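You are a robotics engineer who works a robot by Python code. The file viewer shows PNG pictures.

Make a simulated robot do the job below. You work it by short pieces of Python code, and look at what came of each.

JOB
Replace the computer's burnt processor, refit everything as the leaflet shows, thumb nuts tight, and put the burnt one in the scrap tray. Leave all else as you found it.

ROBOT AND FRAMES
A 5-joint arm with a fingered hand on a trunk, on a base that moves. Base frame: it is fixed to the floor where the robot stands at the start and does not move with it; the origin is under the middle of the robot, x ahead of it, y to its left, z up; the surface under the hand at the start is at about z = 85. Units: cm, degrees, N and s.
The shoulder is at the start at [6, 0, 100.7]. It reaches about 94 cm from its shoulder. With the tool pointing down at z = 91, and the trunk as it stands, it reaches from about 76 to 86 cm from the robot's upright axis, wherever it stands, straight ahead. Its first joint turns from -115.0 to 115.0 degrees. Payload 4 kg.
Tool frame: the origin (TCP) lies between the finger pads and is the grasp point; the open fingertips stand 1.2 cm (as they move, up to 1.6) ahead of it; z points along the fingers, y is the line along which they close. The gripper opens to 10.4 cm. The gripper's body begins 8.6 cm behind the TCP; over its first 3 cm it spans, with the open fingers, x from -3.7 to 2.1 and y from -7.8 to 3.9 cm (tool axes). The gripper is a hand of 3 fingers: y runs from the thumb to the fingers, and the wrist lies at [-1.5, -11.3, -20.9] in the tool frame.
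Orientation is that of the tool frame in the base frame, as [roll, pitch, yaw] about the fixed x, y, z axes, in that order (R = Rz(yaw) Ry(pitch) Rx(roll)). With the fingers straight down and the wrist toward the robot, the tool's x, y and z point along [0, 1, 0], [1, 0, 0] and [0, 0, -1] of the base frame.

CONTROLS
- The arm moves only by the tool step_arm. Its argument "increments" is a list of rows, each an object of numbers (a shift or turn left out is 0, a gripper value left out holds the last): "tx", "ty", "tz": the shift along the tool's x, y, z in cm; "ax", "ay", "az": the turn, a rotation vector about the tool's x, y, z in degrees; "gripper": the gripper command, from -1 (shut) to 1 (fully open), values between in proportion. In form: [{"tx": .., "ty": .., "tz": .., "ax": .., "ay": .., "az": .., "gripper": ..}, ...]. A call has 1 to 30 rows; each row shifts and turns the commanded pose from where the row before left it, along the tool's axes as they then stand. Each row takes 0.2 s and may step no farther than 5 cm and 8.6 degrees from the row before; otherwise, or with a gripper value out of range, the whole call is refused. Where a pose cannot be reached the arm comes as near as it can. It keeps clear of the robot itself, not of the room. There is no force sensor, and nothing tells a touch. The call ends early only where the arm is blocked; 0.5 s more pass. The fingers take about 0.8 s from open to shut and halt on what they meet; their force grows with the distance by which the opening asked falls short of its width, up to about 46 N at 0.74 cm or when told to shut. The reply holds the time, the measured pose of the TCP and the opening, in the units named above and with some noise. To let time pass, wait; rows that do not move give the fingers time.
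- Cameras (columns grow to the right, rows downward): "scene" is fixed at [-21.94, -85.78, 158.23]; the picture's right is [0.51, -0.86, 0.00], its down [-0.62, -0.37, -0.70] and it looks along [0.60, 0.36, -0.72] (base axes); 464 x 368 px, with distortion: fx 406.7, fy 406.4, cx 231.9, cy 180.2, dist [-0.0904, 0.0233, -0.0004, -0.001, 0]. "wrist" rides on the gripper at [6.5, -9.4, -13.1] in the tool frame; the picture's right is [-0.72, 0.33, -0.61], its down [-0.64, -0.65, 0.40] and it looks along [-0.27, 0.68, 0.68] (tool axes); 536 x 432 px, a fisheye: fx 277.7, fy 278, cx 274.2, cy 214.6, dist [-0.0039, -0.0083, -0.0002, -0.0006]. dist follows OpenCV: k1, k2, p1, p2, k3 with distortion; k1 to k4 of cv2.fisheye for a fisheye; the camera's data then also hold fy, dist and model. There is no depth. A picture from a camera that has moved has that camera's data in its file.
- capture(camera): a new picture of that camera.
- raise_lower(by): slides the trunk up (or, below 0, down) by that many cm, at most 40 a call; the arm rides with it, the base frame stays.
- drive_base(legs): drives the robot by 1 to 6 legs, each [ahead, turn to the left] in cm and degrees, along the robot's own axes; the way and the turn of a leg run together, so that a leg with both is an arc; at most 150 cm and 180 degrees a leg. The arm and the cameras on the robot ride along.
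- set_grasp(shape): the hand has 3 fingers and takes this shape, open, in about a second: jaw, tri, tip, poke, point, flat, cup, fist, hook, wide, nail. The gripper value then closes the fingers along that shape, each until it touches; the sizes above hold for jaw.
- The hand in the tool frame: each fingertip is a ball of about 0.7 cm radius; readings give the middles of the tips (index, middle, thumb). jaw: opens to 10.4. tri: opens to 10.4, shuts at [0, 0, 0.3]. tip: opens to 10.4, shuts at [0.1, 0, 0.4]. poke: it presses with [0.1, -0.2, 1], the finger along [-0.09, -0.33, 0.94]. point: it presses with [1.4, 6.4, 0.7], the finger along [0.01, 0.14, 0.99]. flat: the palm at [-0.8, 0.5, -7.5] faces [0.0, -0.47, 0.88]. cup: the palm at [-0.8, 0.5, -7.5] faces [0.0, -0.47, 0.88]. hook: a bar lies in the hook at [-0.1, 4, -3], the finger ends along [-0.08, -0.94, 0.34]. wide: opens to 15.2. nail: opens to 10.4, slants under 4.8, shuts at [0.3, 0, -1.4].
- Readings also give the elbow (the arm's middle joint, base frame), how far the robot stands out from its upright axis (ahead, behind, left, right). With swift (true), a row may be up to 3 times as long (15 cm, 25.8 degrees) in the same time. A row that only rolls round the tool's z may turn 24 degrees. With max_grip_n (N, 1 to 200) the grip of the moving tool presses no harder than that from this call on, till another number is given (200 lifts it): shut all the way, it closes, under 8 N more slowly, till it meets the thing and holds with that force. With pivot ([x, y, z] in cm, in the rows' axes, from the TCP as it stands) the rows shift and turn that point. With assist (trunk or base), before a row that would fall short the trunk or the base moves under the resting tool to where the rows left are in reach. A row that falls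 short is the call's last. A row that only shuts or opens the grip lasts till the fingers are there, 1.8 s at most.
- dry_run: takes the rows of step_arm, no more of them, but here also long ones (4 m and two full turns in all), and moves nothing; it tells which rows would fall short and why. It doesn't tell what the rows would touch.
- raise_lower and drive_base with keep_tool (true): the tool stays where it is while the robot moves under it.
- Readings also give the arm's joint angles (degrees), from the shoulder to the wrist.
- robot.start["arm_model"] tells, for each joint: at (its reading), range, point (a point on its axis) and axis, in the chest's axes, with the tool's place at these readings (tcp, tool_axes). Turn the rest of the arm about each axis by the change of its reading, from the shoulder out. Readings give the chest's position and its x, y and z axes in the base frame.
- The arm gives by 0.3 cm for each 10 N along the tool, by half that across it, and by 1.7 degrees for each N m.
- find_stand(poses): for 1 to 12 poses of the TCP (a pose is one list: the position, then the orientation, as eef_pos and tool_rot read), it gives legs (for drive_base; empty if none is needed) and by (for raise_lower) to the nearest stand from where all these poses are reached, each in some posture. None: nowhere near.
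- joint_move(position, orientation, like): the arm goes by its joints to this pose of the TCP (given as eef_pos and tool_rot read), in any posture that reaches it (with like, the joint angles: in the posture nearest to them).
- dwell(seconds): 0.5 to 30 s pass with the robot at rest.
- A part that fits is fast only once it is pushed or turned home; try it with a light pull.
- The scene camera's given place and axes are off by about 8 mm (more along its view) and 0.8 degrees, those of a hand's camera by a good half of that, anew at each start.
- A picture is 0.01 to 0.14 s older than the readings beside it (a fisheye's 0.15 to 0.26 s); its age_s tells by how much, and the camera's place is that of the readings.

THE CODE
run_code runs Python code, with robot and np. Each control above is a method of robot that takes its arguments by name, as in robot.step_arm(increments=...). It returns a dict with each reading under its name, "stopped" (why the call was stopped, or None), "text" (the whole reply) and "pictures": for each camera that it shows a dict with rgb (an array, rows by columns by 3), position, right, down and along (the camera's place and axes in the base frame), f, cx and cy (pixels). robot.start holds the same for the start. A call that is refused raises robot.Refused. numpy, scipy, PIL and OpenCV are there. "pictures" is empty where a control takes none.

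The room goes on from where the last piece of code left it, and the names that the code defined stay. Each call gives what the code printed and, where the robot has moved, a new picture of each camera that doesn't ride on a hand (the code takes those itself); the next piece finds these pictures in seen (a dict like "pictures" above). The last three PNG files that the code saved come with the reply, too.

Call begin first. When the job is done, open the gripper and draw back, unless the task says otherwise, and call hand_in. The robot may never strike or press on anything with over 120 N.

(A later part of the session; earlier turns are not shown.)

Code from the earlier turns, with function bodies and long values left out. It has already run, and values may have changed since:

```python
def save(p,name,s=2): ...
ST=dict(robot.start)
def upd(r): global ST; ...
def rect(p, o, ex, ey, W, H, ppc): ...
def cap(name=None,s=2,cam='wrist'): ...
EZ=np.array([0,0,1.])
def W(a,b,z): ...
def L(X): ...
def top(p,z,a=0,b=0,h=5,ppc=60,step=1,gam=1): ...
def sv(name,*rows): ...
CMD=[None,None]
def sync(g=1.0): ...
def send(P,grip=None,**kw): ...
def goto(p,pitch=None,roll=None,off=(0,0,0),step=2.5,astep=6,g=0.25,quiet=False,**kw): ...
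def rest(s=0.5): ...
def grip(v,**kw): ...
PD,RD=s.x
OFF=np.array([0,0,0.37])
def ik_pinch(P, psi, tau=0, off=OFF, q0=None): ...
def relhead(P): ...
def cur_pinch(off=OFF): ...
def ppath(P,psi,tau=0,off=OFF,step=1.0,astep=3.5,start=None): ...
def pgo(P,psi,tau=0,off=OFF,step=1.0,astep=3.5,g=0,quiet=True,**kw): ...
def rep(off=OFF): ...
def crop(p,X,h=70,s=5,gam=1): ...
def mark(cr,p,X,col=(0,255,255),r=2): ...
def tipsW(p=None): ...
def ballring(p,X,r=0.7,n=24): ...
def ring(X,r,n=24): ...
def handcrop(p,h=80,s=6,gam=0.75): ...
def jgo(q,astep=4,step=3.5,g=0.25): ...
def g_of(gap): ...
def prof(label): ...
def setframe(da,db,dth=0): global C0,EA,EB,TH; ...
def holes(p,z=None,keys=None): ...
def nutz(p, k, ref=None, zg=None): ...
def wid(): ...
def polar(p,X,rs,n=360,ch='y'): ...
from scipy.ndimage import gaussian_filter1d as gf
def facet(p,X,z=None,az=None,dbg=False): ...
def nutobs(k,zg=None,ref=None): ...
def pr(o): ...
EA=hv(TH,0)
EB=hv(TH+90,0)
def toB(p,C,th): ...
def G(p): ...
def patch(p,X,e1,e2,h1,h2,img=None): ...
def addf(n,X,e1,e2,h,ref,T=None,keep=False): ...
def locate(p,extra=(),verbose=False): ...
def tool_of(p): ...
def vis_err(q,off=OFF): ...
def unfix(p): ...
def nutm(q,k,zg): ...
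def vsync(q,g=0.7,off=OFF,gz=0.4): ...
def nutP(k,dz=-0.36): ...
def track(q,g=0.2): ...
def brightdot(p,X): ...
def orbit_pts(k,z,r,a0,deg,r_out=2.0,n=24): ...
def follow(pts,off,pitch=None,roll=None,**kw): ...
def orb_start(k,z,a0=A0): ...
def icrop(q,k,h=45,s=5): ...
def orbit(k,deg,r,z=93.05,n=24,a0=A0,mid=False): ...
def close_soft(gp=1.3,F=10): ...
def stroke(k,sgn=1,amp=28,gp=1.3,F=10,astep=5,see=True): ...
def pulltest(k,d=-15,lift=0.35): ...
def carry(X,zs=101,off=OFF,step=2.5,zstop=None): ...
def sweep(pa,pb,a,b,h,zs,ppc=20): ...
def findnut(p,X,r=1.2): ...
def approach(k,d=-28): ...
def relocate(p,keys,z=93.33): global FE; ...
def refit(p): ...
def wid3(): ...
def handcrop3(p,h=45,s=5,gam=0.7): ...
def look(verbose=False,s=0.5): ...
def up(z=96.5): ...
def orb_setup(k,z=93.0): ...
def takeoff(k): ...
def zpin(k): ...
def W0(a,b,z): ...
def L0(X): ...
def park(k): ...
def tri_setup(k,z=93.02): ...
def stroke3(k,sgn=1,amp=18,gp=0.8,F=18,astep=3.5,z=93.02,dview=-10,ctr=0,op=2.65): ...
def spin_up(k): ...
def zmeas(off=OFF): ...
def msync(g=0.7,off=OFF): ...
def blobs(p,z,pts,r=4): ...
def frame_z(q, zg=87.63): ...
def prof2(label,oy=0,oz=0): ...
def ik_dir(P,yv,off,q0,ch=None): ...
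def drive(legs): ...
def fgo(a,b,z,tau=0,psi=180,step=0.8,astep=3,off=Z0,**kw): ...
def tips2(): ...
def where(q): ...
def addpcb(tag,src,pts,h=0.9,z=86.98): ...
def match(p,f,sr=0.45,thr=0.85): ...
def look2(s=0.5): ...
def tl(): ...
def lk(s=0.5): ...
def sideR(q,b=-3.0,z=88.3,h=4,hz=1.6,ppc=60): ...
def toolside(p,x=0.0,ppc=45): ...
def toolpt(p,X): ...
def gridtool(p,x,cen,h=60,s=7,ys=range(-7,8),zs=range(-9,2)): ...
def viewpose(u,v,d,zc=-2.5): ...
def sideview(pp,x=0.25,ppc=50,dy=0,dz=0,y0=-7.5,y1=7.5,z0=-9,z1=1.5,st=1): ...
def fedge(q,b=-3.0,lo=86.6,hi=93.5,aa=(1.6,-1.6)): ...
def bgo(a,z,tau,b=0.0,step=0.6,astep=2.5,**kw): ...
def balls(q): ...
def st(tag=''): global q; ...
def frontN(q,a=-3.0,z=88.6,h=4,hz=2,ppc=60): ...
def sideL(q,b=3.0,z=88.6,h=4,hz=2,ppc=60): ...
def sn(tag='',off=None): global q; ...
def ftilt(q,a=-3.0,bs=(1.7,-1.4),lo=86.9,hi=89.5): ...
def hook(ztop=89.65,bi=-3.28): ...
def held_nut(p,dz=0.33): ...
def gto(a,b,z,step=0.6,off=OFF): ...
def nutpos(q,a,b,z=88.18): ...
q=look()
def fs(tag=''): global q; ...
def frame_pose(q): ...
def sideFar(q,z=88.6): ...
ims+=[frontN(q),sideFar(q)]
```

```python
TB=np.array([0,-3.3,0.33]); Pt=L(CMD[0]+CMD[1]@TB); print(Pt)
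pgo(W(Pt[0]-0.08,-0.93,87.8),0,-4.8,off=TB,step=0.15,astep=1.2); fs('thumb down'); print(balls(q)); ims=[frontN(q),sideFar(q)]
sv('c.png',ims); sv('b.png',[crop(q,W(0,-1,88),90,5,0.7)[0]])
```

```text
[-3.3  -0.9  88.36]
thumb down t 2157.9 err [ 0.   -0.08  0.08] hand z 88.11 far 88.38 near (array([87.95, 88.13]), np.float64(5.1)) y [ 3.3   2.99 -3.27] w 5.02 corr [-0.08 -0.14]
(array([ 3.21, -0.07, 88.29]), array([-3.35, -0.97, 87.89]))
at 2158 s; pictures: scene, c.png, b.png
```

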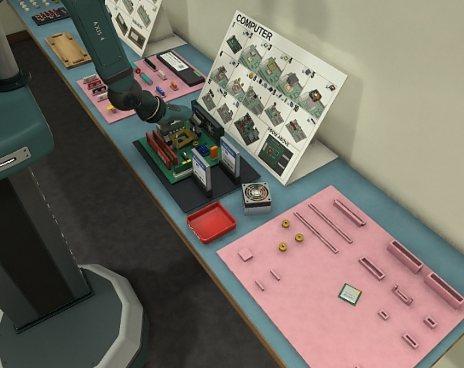

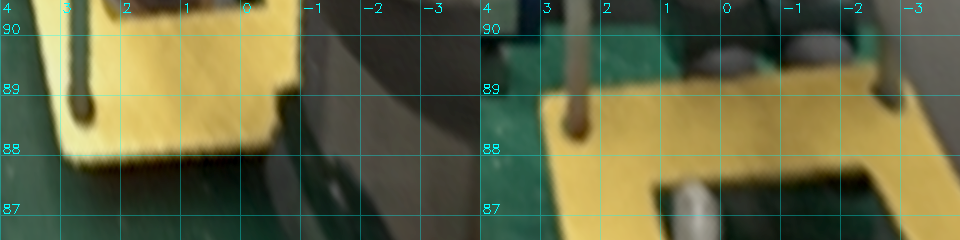

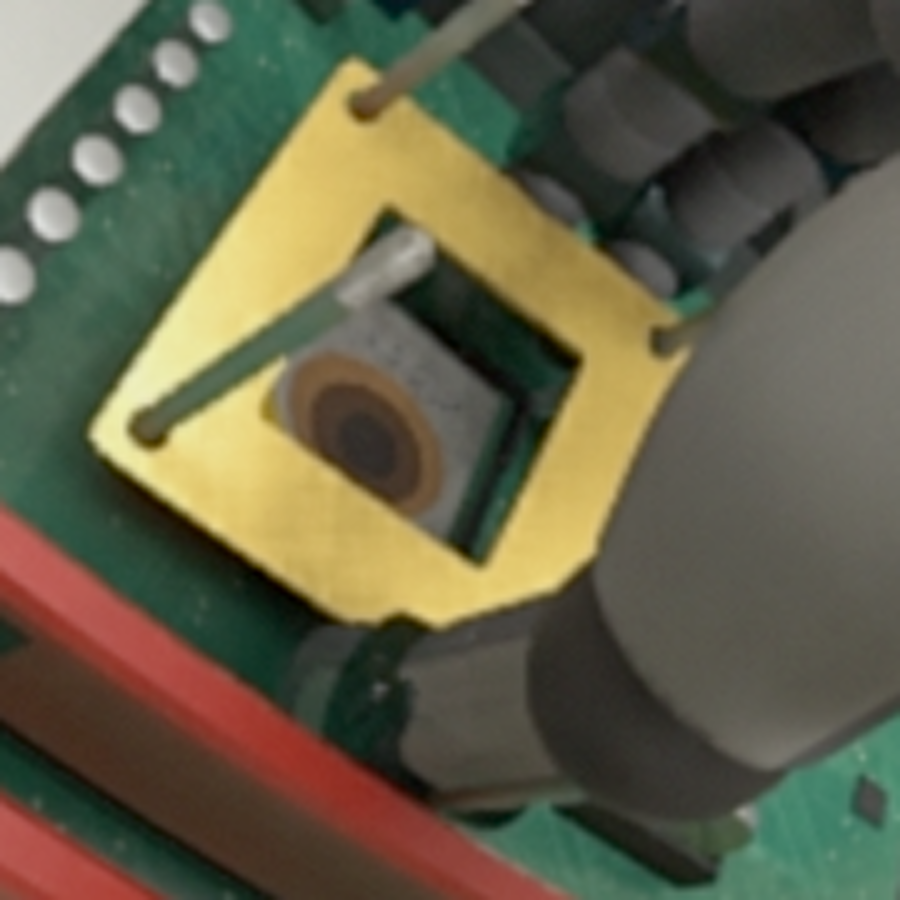

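```python
pgo(W(-3.38,-0.93,88.5),0,-3.5,off=TB,step=0.15,astep=1.2); fs('lift'); print(balls(q)); ims=[frontN(q,z=89),sideFar(q,89)]
pgo(W(-3.35,-0.93,87.85),0,-6.5,off=TB,step=0.15,astep=1.2); fs('thumb down'); print(balls(q)); ims+=[frontN(q,z=89),sideFar(q,89)]
sv('c.png',ims[:2],ims[2:]); sv('b.png',[crop(q,W(0,-1,88),90,5,0.7)[0]])
```

```text
lift t 2159.9 err [-0.07  0.03 -0.23] hand z 88.43 far 88.44 near (array([88.2, 88.4]), np.float64(5.7)) y [ 3.4   3.04 -3.27] w 5.09 corr [-0.06 -0.1 ]
(array([ 3.26, -0.07, 88.46]), array([-3.41, -0.87, 88.26]))
thumb down t 2161.9 err [ 0.02 -0.03  0.04] hand z 88.23 far 88.36 near (array([88.2 , 88.38]), np.float64(5.1)) y [ 3.48  3.11 -3.25] w 5.14 corr [ 0.1  -0.18]
(array([ 3.42, -0.04, 88.53]), array([-3.29, -0.94, 87.94]))
at 2162 s; pictures: scene, c.png, b.png
```

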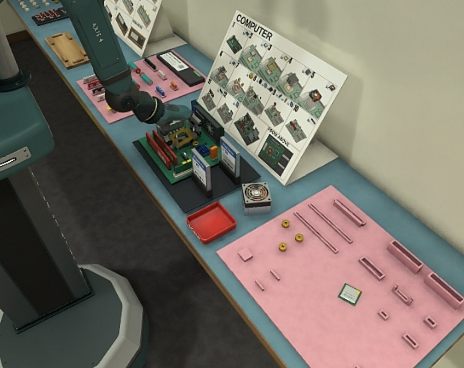

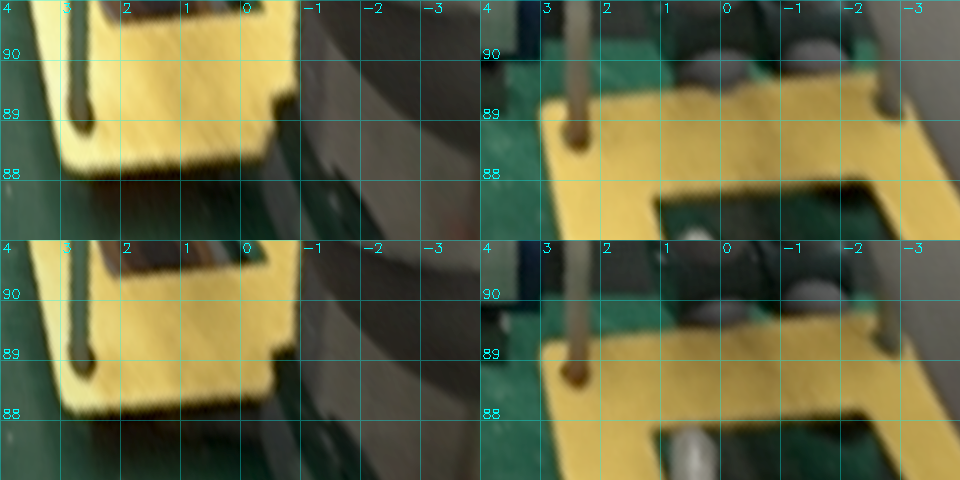

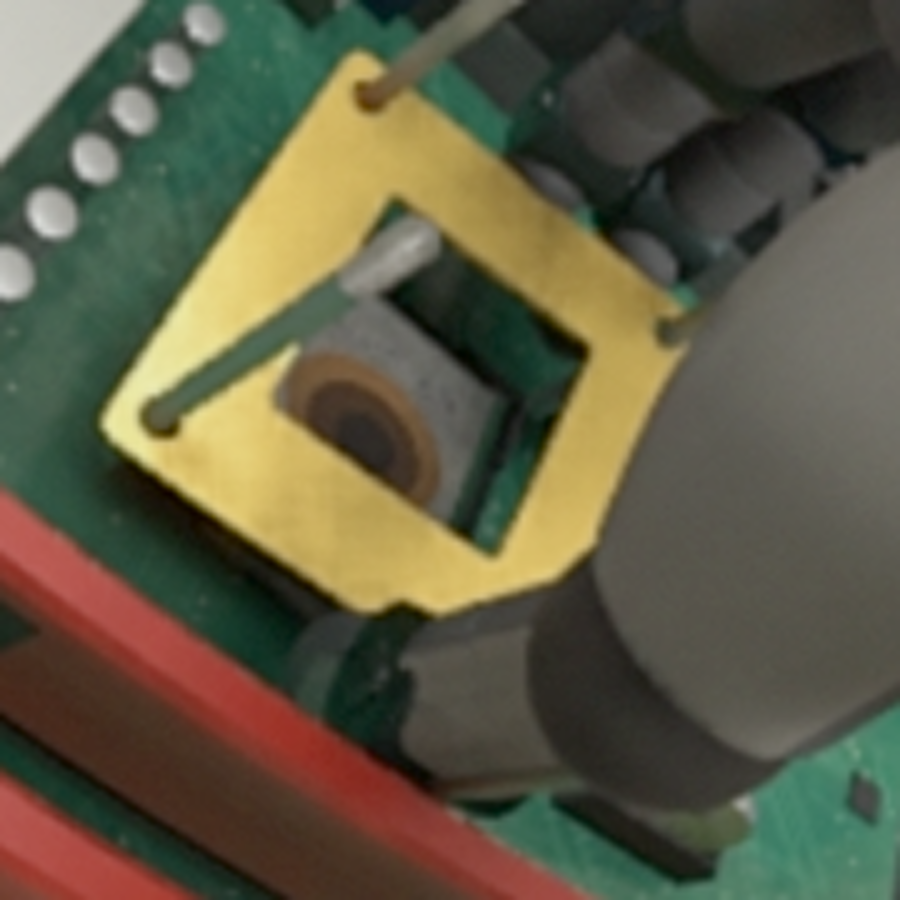

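```python
pgo(W(-3.42,-0.9,88.85),0,1.0,off=TB,step=0.15,astep=1.2); fs('level'); print(balls(q)); ims=[frontN(q,z=89.5),sideFar(q,89.5)]
sv('c.png',ims); sv('b.png',[crop(q,W(0,-1,88.5),90,5,0.7)[0]])
```

```text
level t 2164.3 err [-0.11  0.07 -0.09] hand z 88.67 far 87.37 near (array([89.29, 89.27]), np.float64(-0.6)) y [ 3.25  3.03 -3.25] w 4.99 corr [ 0.02 -0.04]
(array([ 3.02,  0.04, 88.56]), array([-3.48, -0.8 , 88.77]))
at 2164 s; pictures: scene, c.png, b.png
```

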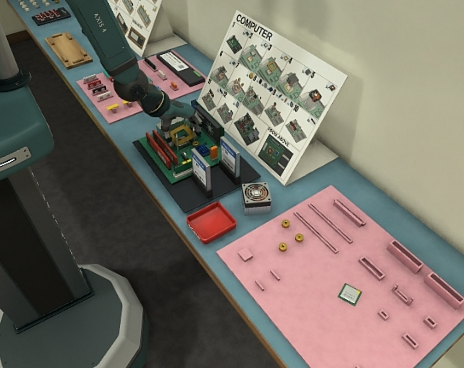

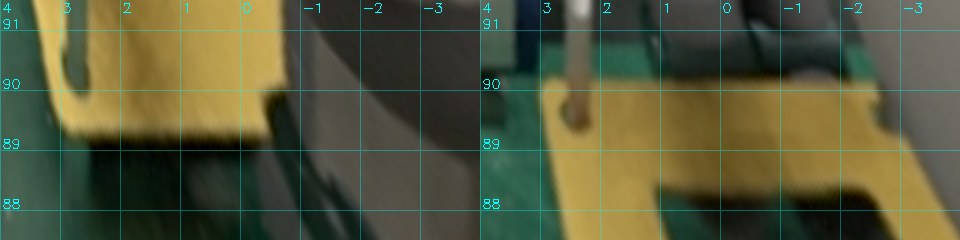

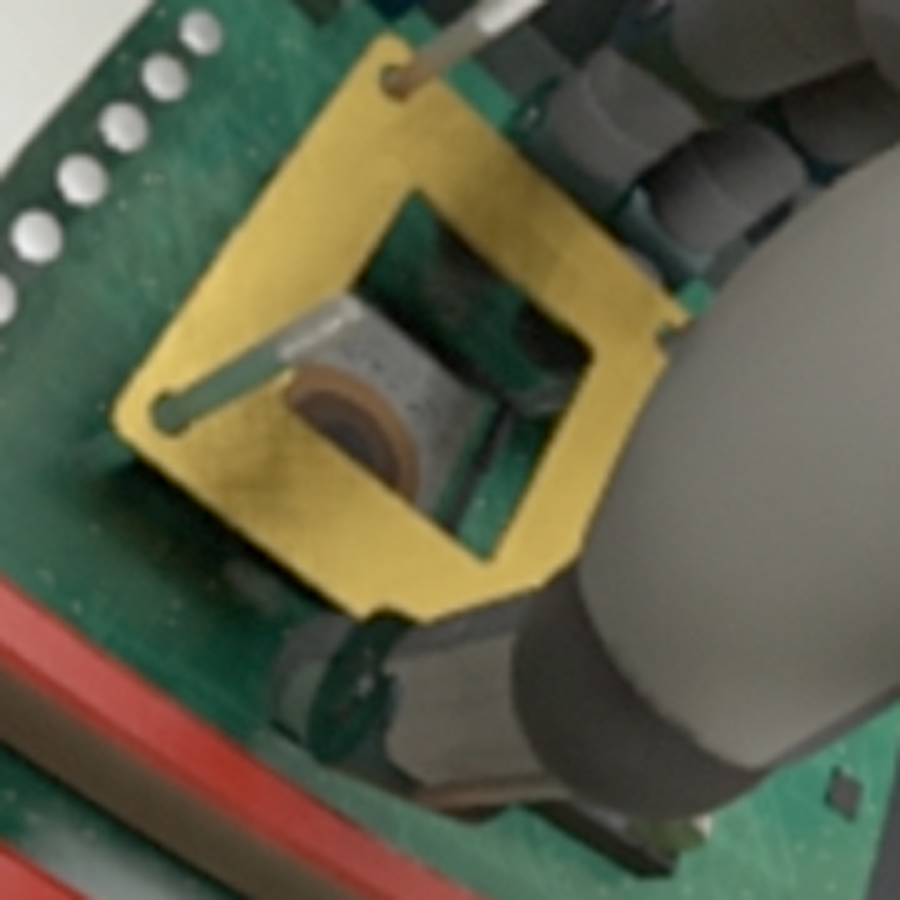

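```python
def fh(q,zc):
    n=ftilt(q,-3.0,(2.0,0.5),lo=zc-2.0,hi=zc+2.0)[0]
    out=[]
    for b in(1.7,0.0):
        A=rect(q,W(3.0,b+0.25,zc+2.5),-EB,-EZ,0.5,3.5,50).astype(float).mean(1); y=A[:,0]-A[:,2]; g=np.gradient(gf(y,2)); out.append(zc+2.5-(g.argmax()+.5)/50)
    return n,np.round(out,2)
def fs(tag=''):
    global q
    q=look(); ft=np.array(ST['fingertips']); B=balls(q); print(tag,'t',ST['time'],'err',vis_err(q),'I',B[0],'T',B[1],'near,far',*fh(q,B[1][2]+0.8),'y',ft[:,1],'w',wid3(),'corr',q['corr'][:2]); return q
pgo(W(-3.45,-0.6,89.4),0,5.5,off=TB,step=0.15,astep=1.2); fs('level'); ims=[frontN(q,z=90),sideFar(q,90)]
sv('c.png',ims); sv('b.png',[crop(q,W(0,-1,89),90,5,0.7)[0]])
```

```text
level t 2166.6 err [-0.    0.07 -0.07] I [ 3.06  0.34 88.63] T [-3.49 -0.64 89.37] near,far [89.78 89.8 ] [90.3  90.34] y [ 3.25  3.03 -3.34] w 5.08 corr [-0.03 -0.15]
at 2167 s; pictures: scene, c.png, b.png
```

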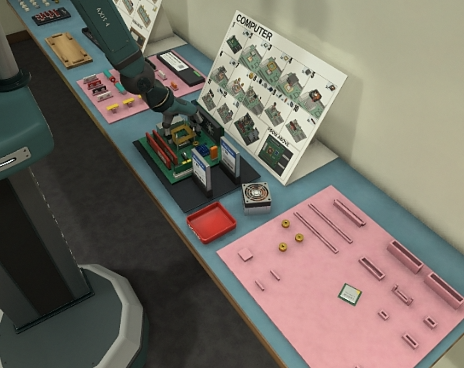

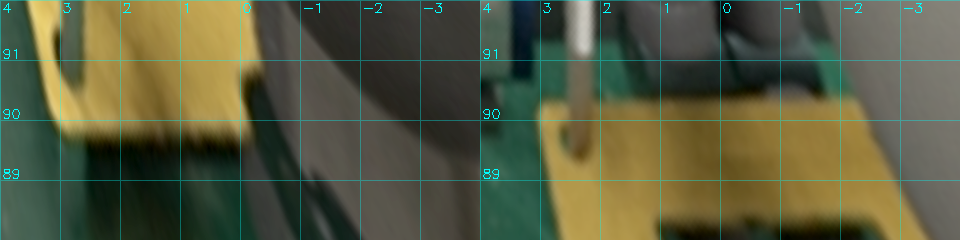

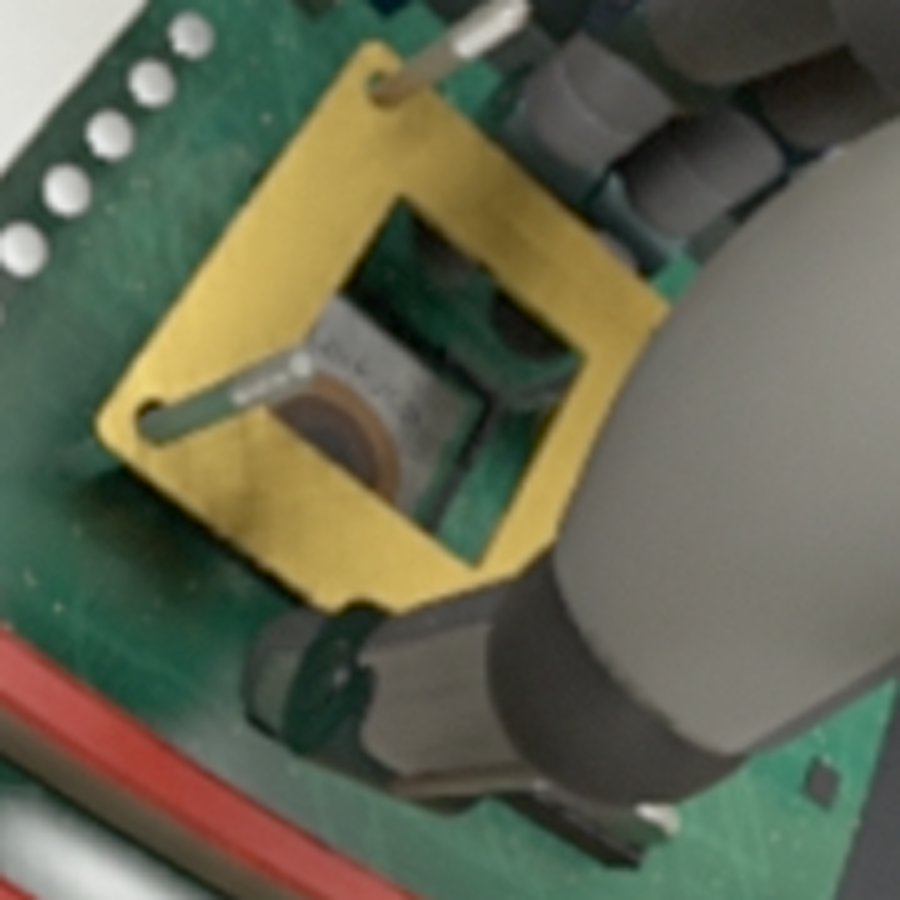

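```python
pgo(W(-3.36,-0.5,88.05),0,-6.0,off=TB,step=0.2,astep=1.5); fs('dip'); ims=[frontN(q,z=90),sideFar(q,90)]
pgo(W(-3.42,-0.4,89.3),0,3.0,off=TB,step=0.2,astep=1.5); fs('level'); ims+=[frontN(q,z=90),sideFar(q,90)]
sv('c.png',ims[:2],ims[2:]); sv('b.png',[crop(q,W(0,-1,89),90,5,0.7)[0]])
```

```text
dip t 2169.2 err [-0.01  0.03 -0.05] I [ 3.16  0.4  88.6 ] T [-3.25 -0.48 88.  ] near,far [88.99 89.05] [90.13 90.21] y [ 3.25  3.03 -3.18] w 4.92 corr [ 0.03 -0.08]
level t 2171.3 err [-0.01 -0.02 -0.14] I [ 3.11  0.46 88.74] T [-3.31 -0.44 89.14] near,far [90.27 90.21] [90.49 90.45] y [ 3.25  3.03 -3.18] w 4.92 corr [ 0.06 -0.12]
at 2171 s; pictures: scene, c.png, b.png
```

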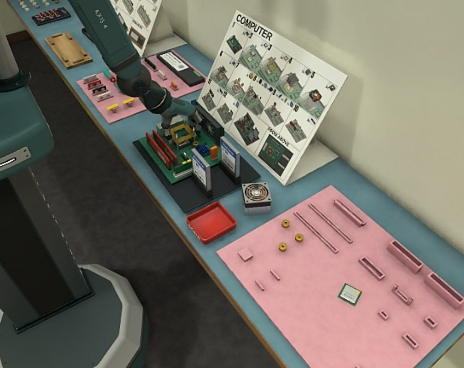

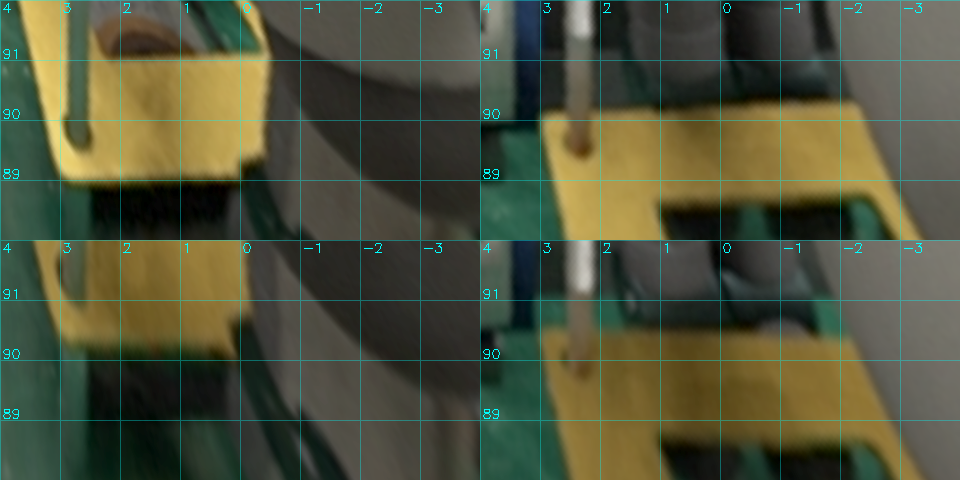

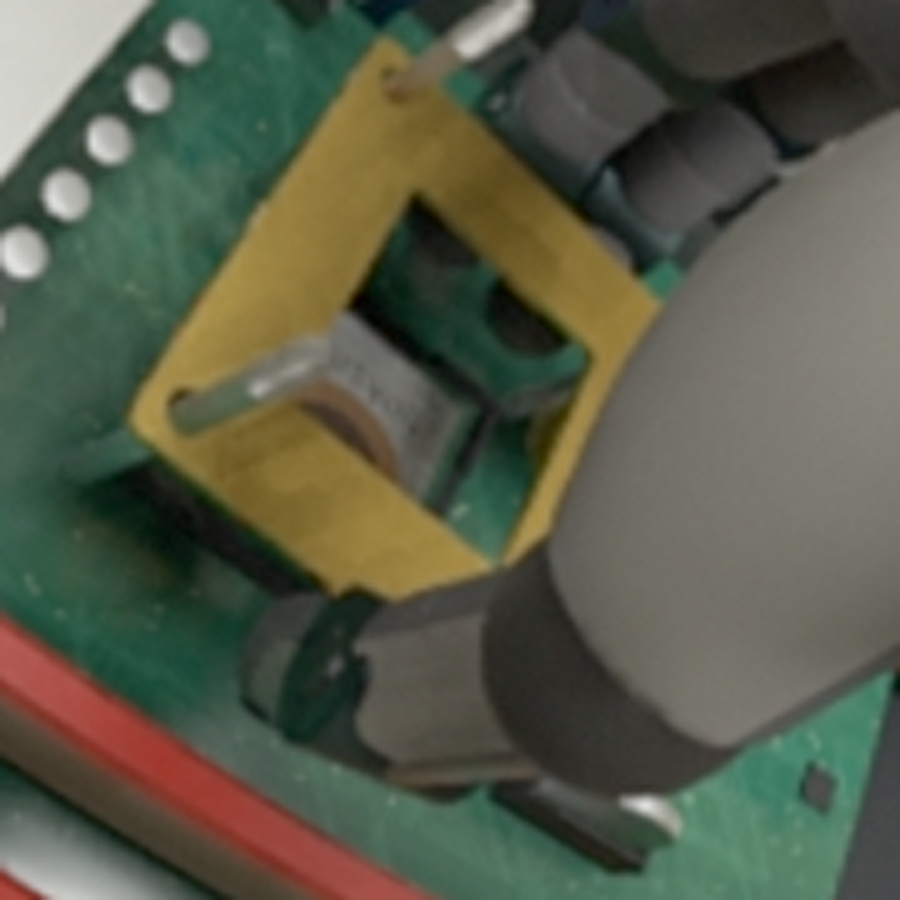

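```python
cs=[]
for z in(90.3,91.3,92.3,93.3):
    pgo(W(-3.42,-0.4,z),0,4.0,off=TB,step=0.25); fs(z); cs.append(crop(q,W(0,-0.5,z+1),80,3,0.7)[0])
    if vis_err(q)[2]<-0.35: print('drag'); break
frame_ref=q
sv('b.png',cs[:2],cs[2:]) if len(cs)==4 else sv('b.png',cs)
```

```text
90.3 t 2172.9 err [-0.08 -0.09 -0.09] I [ 3.03  0.39 89.69] T [-3.38 -0.51 90.17] near,far [91.04 90.96] [91.52 91.34] y [ 3.25  3.03 -3.18] w 4.92 corr [-0.01 -0.06]
91.3 t 2174.8 err [-0.1  -0.04 -0.2 ] I [ 3.    0.45 90.57] T [-3.41 -0.46 91.06] near,far [91.27 91.19] [92.33 92.21] y [ 3.25  3.03 -3.18] w 4.92 corr [ 0.13 -0.09]
92.3 t 2176.6 err [-0.13 -0.07 -0.03] I [ 2.98  0.41 91.74] T [-3.43 -0.5  92.23] near,far [91.44 91.42] [93.52 93.34] y [ 3.25  3.03 -3.18] w 4.92 corr [-0.05 -0.14]
93.3 t 2178.2 err [-0.21 -0.13 -0.02] I [ 2.9   0.35 92.75] T [-3.51 -0.56 93.25] near,far [94.06 94.08] [94.44 94.26] y [ 3.25  3.03 -3.18] w 4.92 corr [ 0.06 -0.14]
at 2178 s; pictures: scene, b.png
```

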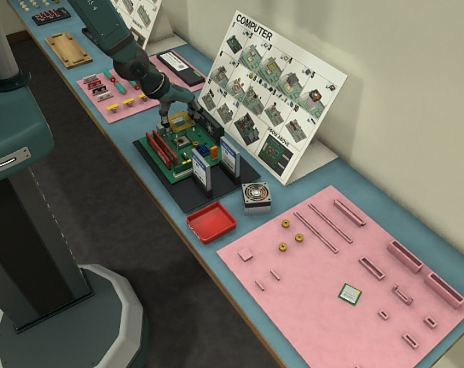

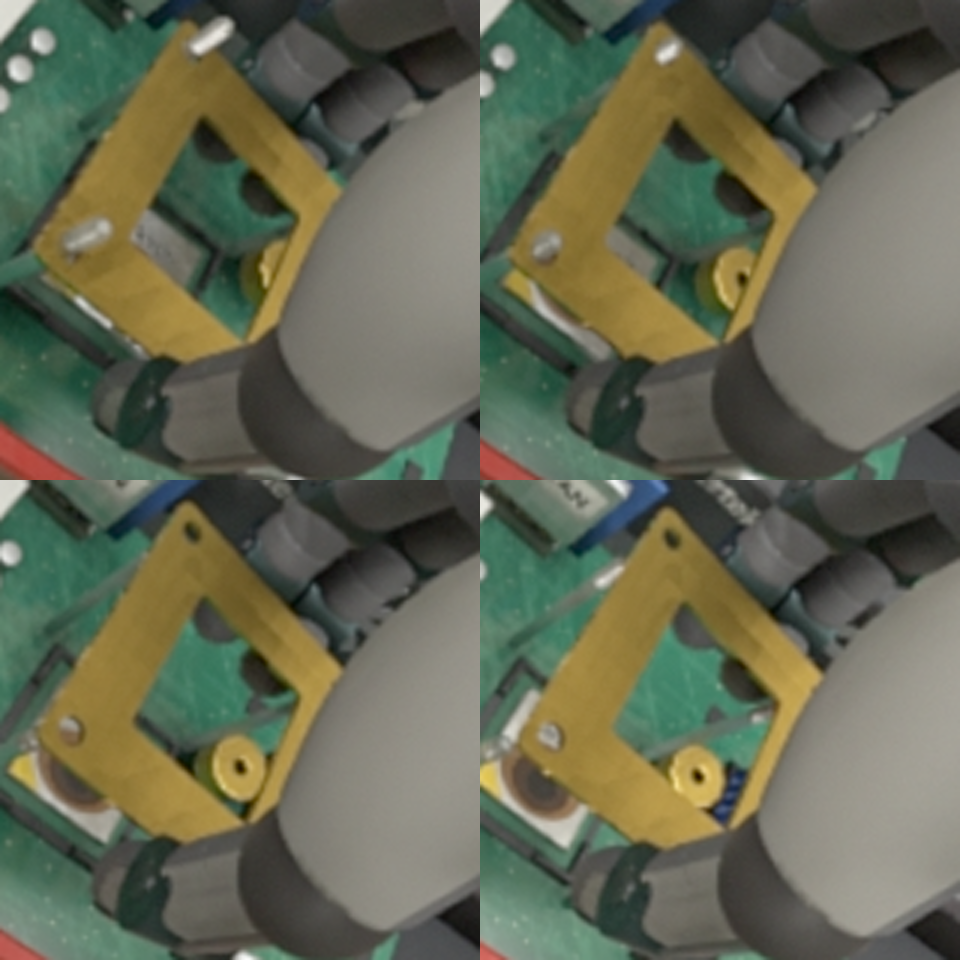

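```python
pgo(W(-3.42,-0.4,97),0,4.0,off=TB,step=0.8); pgo(W(-3.42,-0.4,101.5),0,4.0,off=TB,step=1.0); q=look(); sock=q; save(q,'a.png',2)
drive([[39.0,0]])
pgo(W(0.85,-39.4,101.5),0,4.0,off=TB,step=1.0); pgo(W(0.85,-39.4,93),0,4.0,off=TB,step=1.0); rest(); pk=cap(); print(wid3(),tl()); save(pk,'b.png',2)
sv('c.png',[top(pk,86.95,4.3,-39,7,55,gam=0.8)])
```

```text
shoulder [-50.94 -38.75 122.45] heading -89.99
4.82 (array([  7.25, -38.66,  92.35]), array([  0.94, -39.52,  92.9 ]))
at 2189 s; pictures: scene, a.png, b.png, c.png
```

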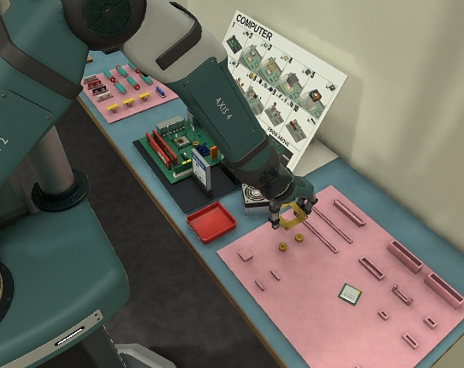

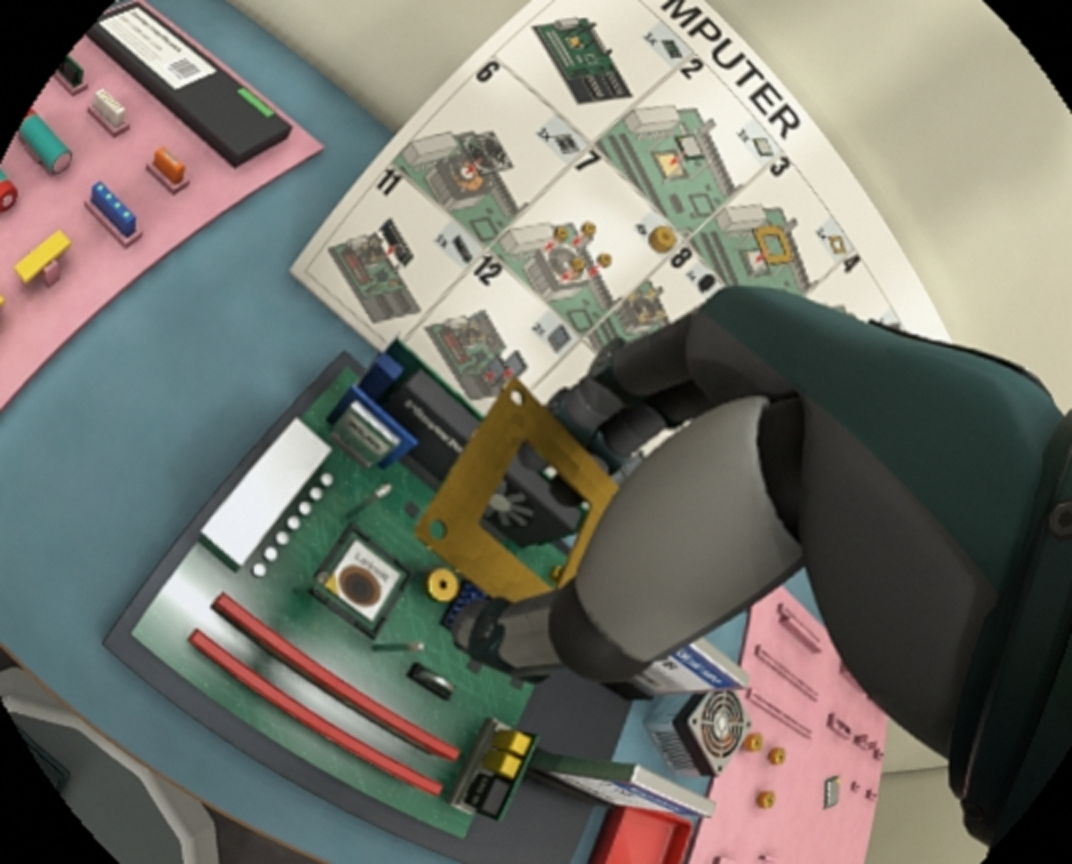

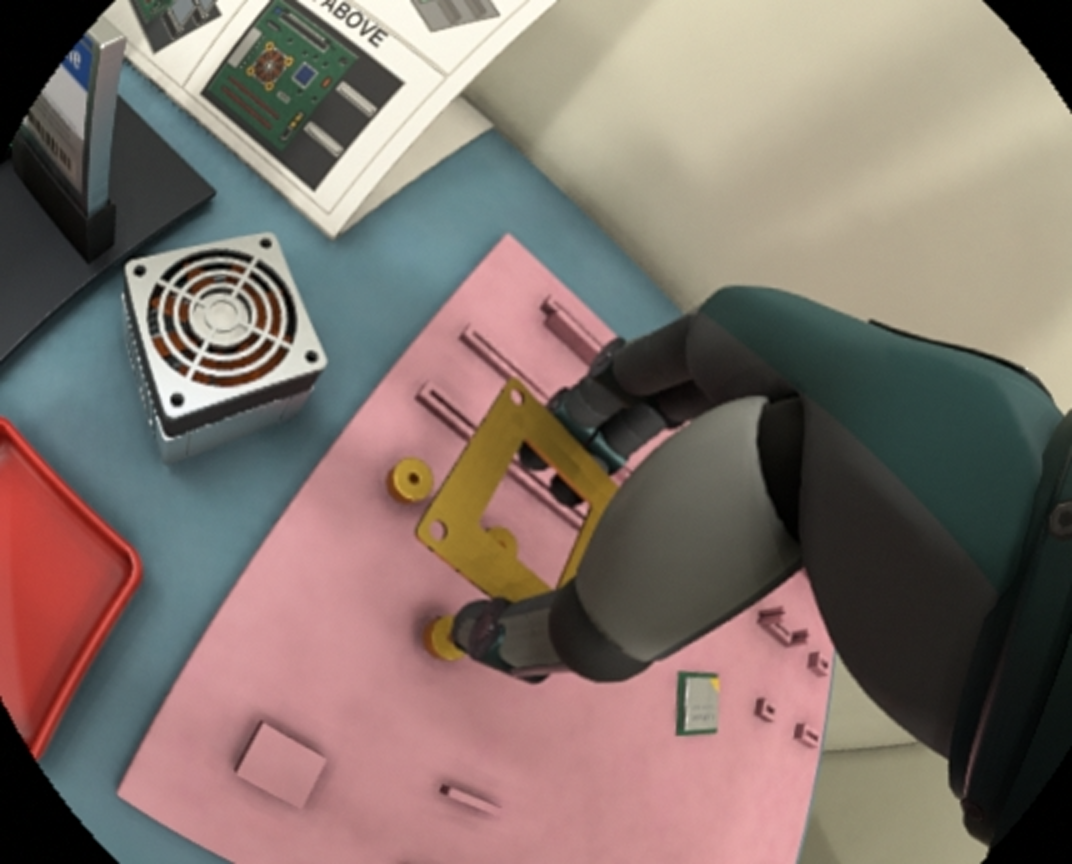

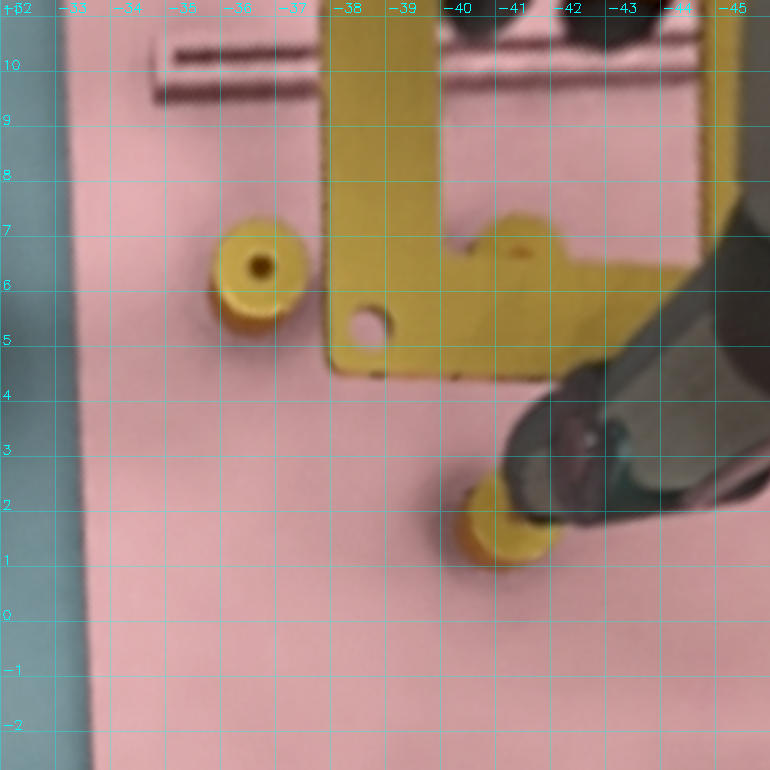

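```python
pgo(W(1.2,-38.95,88.5),0,2.0,off=TB,step=0.7); rest(); sync(0.4); pgo(W(1.2,-38.95,86.6),0,0.0,off=TB,step=0.35); rest(); print(tl()); p1=cap()
cs=[crop(p1,W(4.5,-38.5,87),90,3,0.7)[0]]
for gp_ in(5.25,5.6,5.95,6.4):
    grip(g_of(gp_),max_grip_n=5); rest(); p1=cap(); cs.append(crop(p1,W(4.5,-38.5,87),90,3,0.7)[0]); print(gp_,wid3())
pgo(W(1.2,-38.95,88.5),0,0.0,off=TB,step=0.4); pgo(W(1.2,-38.95,94),0,0.0,off=TB,step=1.2); rest(); p1=cap(); cs.append(crop(p1,W(4.5,-38.5,87),90,3,0.7)[0])
sv('a.png',cs[:3],cs[3:]); sv('c.png',[top(p1,87.15,4.3,-39,6,60,gam=0.8)])
```

```text
(array([  7.76, -38.08,  86.58]), array([  1.44, -39.  ,  86.72]))
5.25 5.35
5.6 5.84
5.95 6.01
6.4 6.46
at 2202 s; pictures: scene, a.png, c.png
```

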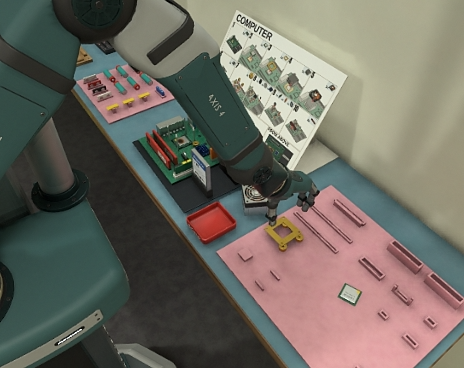

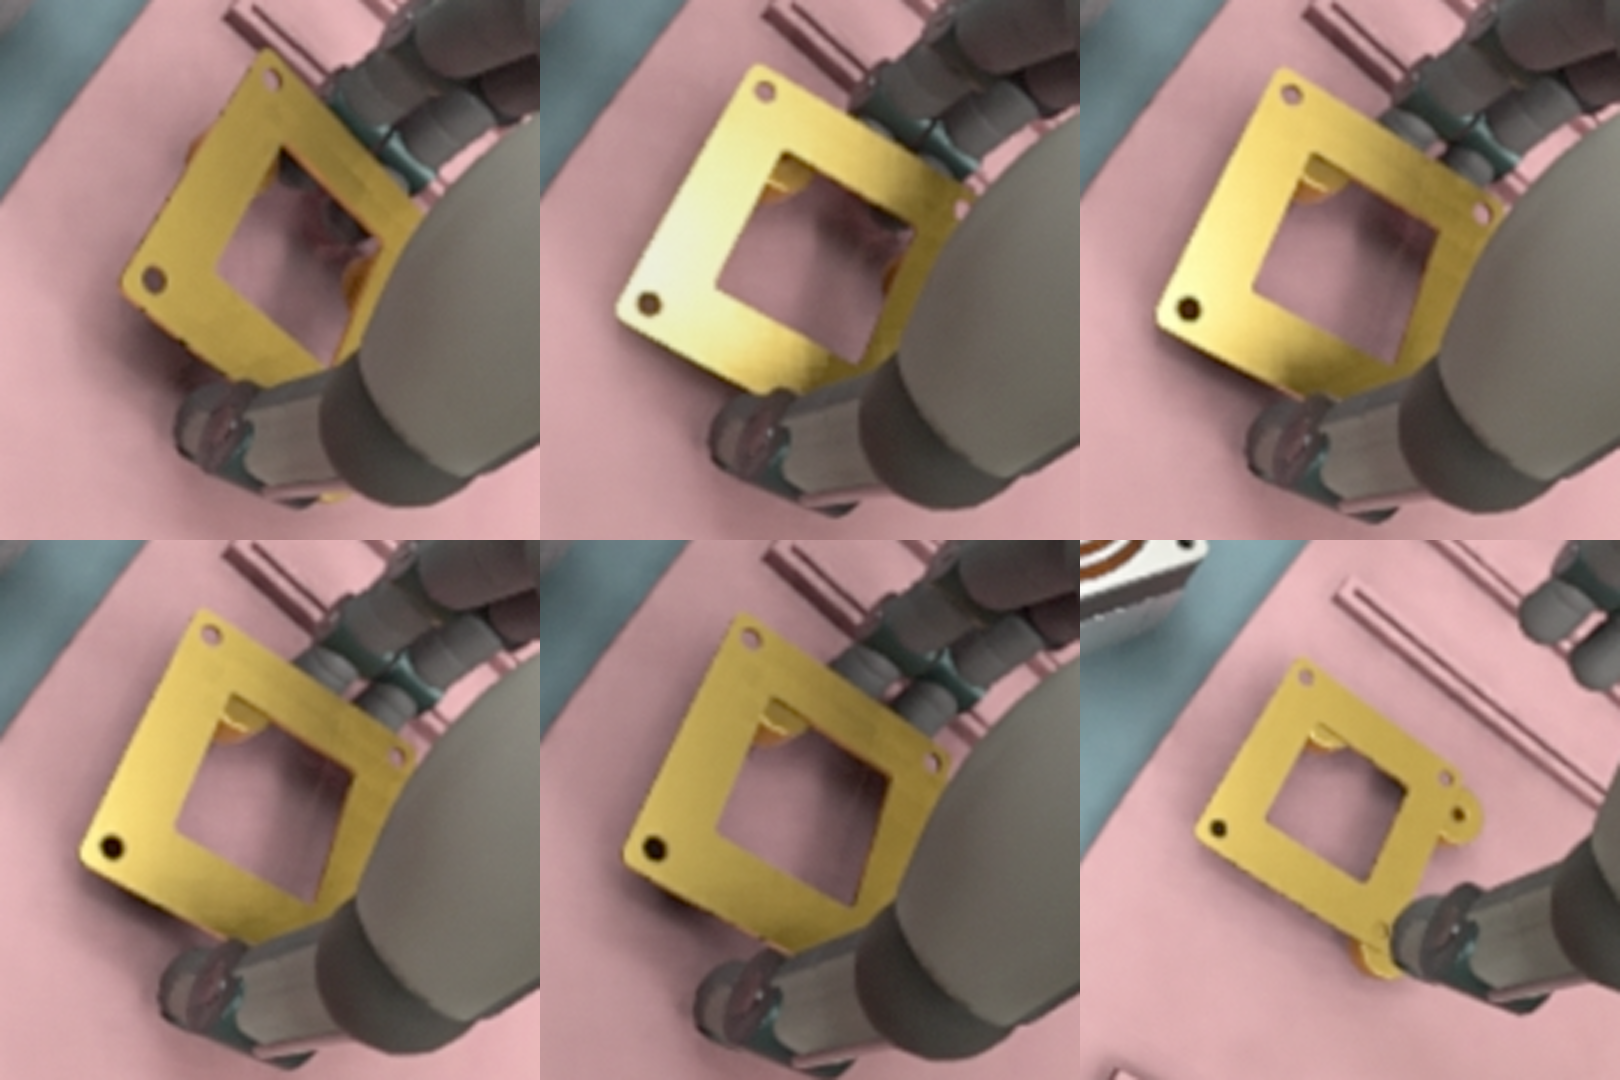

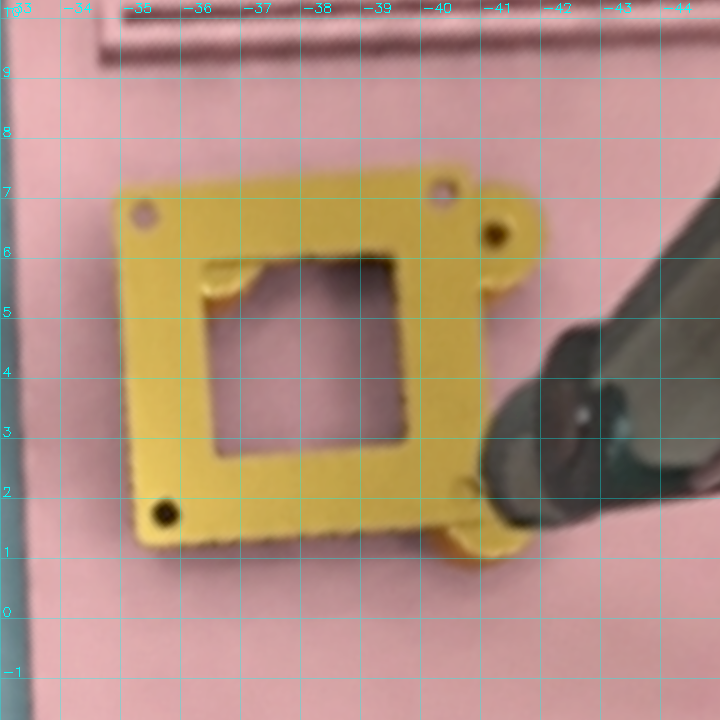

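```python
FRAMEP=W(4.42,-38.05,87.15); framepic=p1
pgo(W(1.2,-38.95,103),0,0.0,off=TB,step=1.8); upd(robot.set_grasp(shape='tip')); grip(g_of(2.8),max_grip_n=15)
drive([[-38.6,0]])
goto(W(2.3,-3.6,103),PD,RD,off=OFF,quiet=True)
for i in range(3): q=look(); track(q,0.5)
print(q['corr'][[0,1,2,5]],vsync(q,0.8))
gto(2.3,-3.6,95,1.5); q=look(); c1=q; print(vsync(q,0.7),nutpos(q,2.33,-3.6))
save(q,'a.png',2); sv('b.png',[top(q,87.42,0,0,3.5,130,gam=0.6)])
```

```text
shoulder [-50.79   0.34 122.32] heading -90.03
[ 0.   -0.04  0.    0.01] [-0.17 -0.25  0.16]
[-0.1   0.05  0.06] [ 2.31 -3.65]
at 2214 s; pictures: scene, a.png, b.png
```

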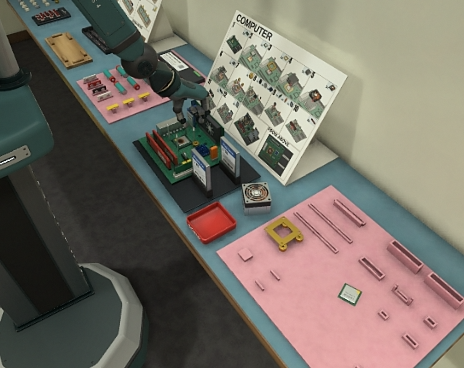

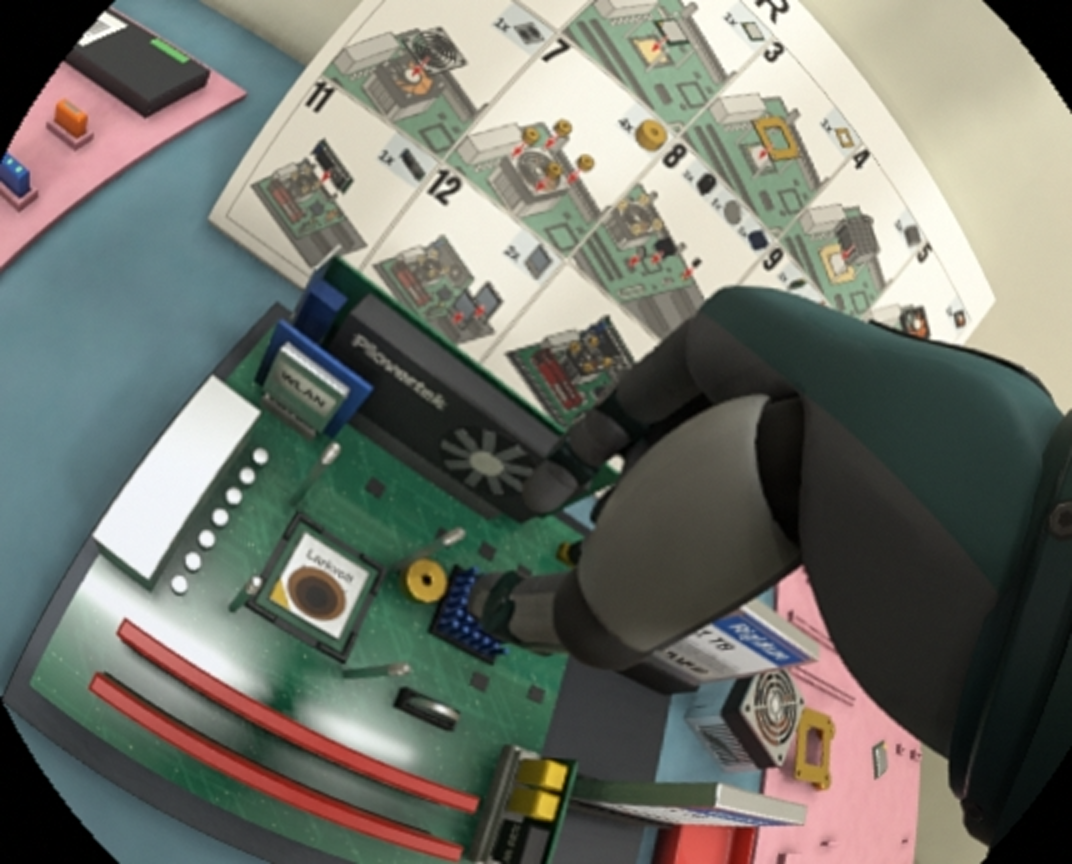

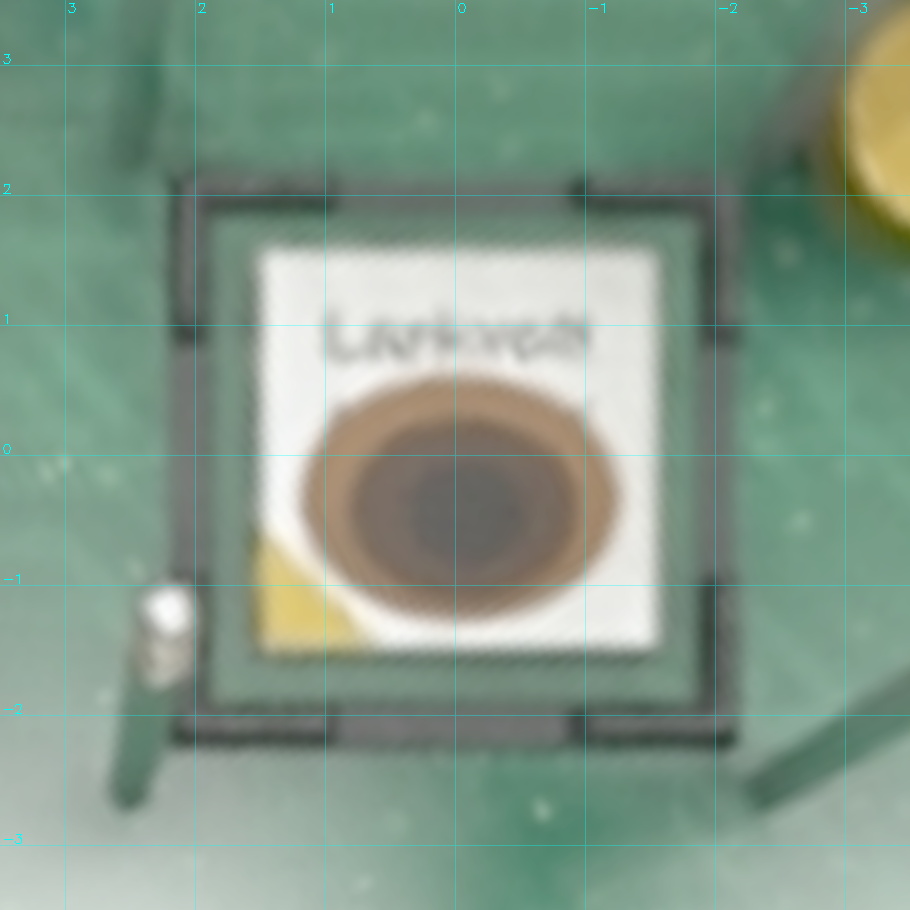

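```python
grip(g_of(2.5),max_grip_n=15)
gto(2.33,-3.68,90.5,1.0); q=look(); c2=q; print(vsync(q,0.6),nutpos(q,2.33,-3.6))
gto(2.33,-3.68,88.5,0.6); q=look(); c3=q; print(vsync(q,0.5),nutpos(q,2.33,-3.6))
gto(2.33,-3.68,87.87,0.3); print(close_soft(1.3,6)); q=look(); c4=q; print(vis_err(q),held_nut(q))
gto(2.3,-3.8,89.5,0.4); gto(2.2,-3.9,95,1.0); q=look(); print(wid(),held_nut(q)); c5=q
sv('a.png',[handcrop(c4,60,4)[0],handcrop(c5,60,4)[0]])
sv('b.png',[crop(c4,W(0,0,87.4),65,7,0.6)[0]])
```

```text
[0.2  0.11 0.04] [ 2.28 -3.71]
[ 0.05  0.02 -0.  ] [ 2.33 -3.68]
1.31
[-0.02  0.01 -0.02] [-0.03  0.01  0.  ]
1.44 [0.02 0.01 0.  ]
at 2226 s; pictures: scene, a.png, b.png
```

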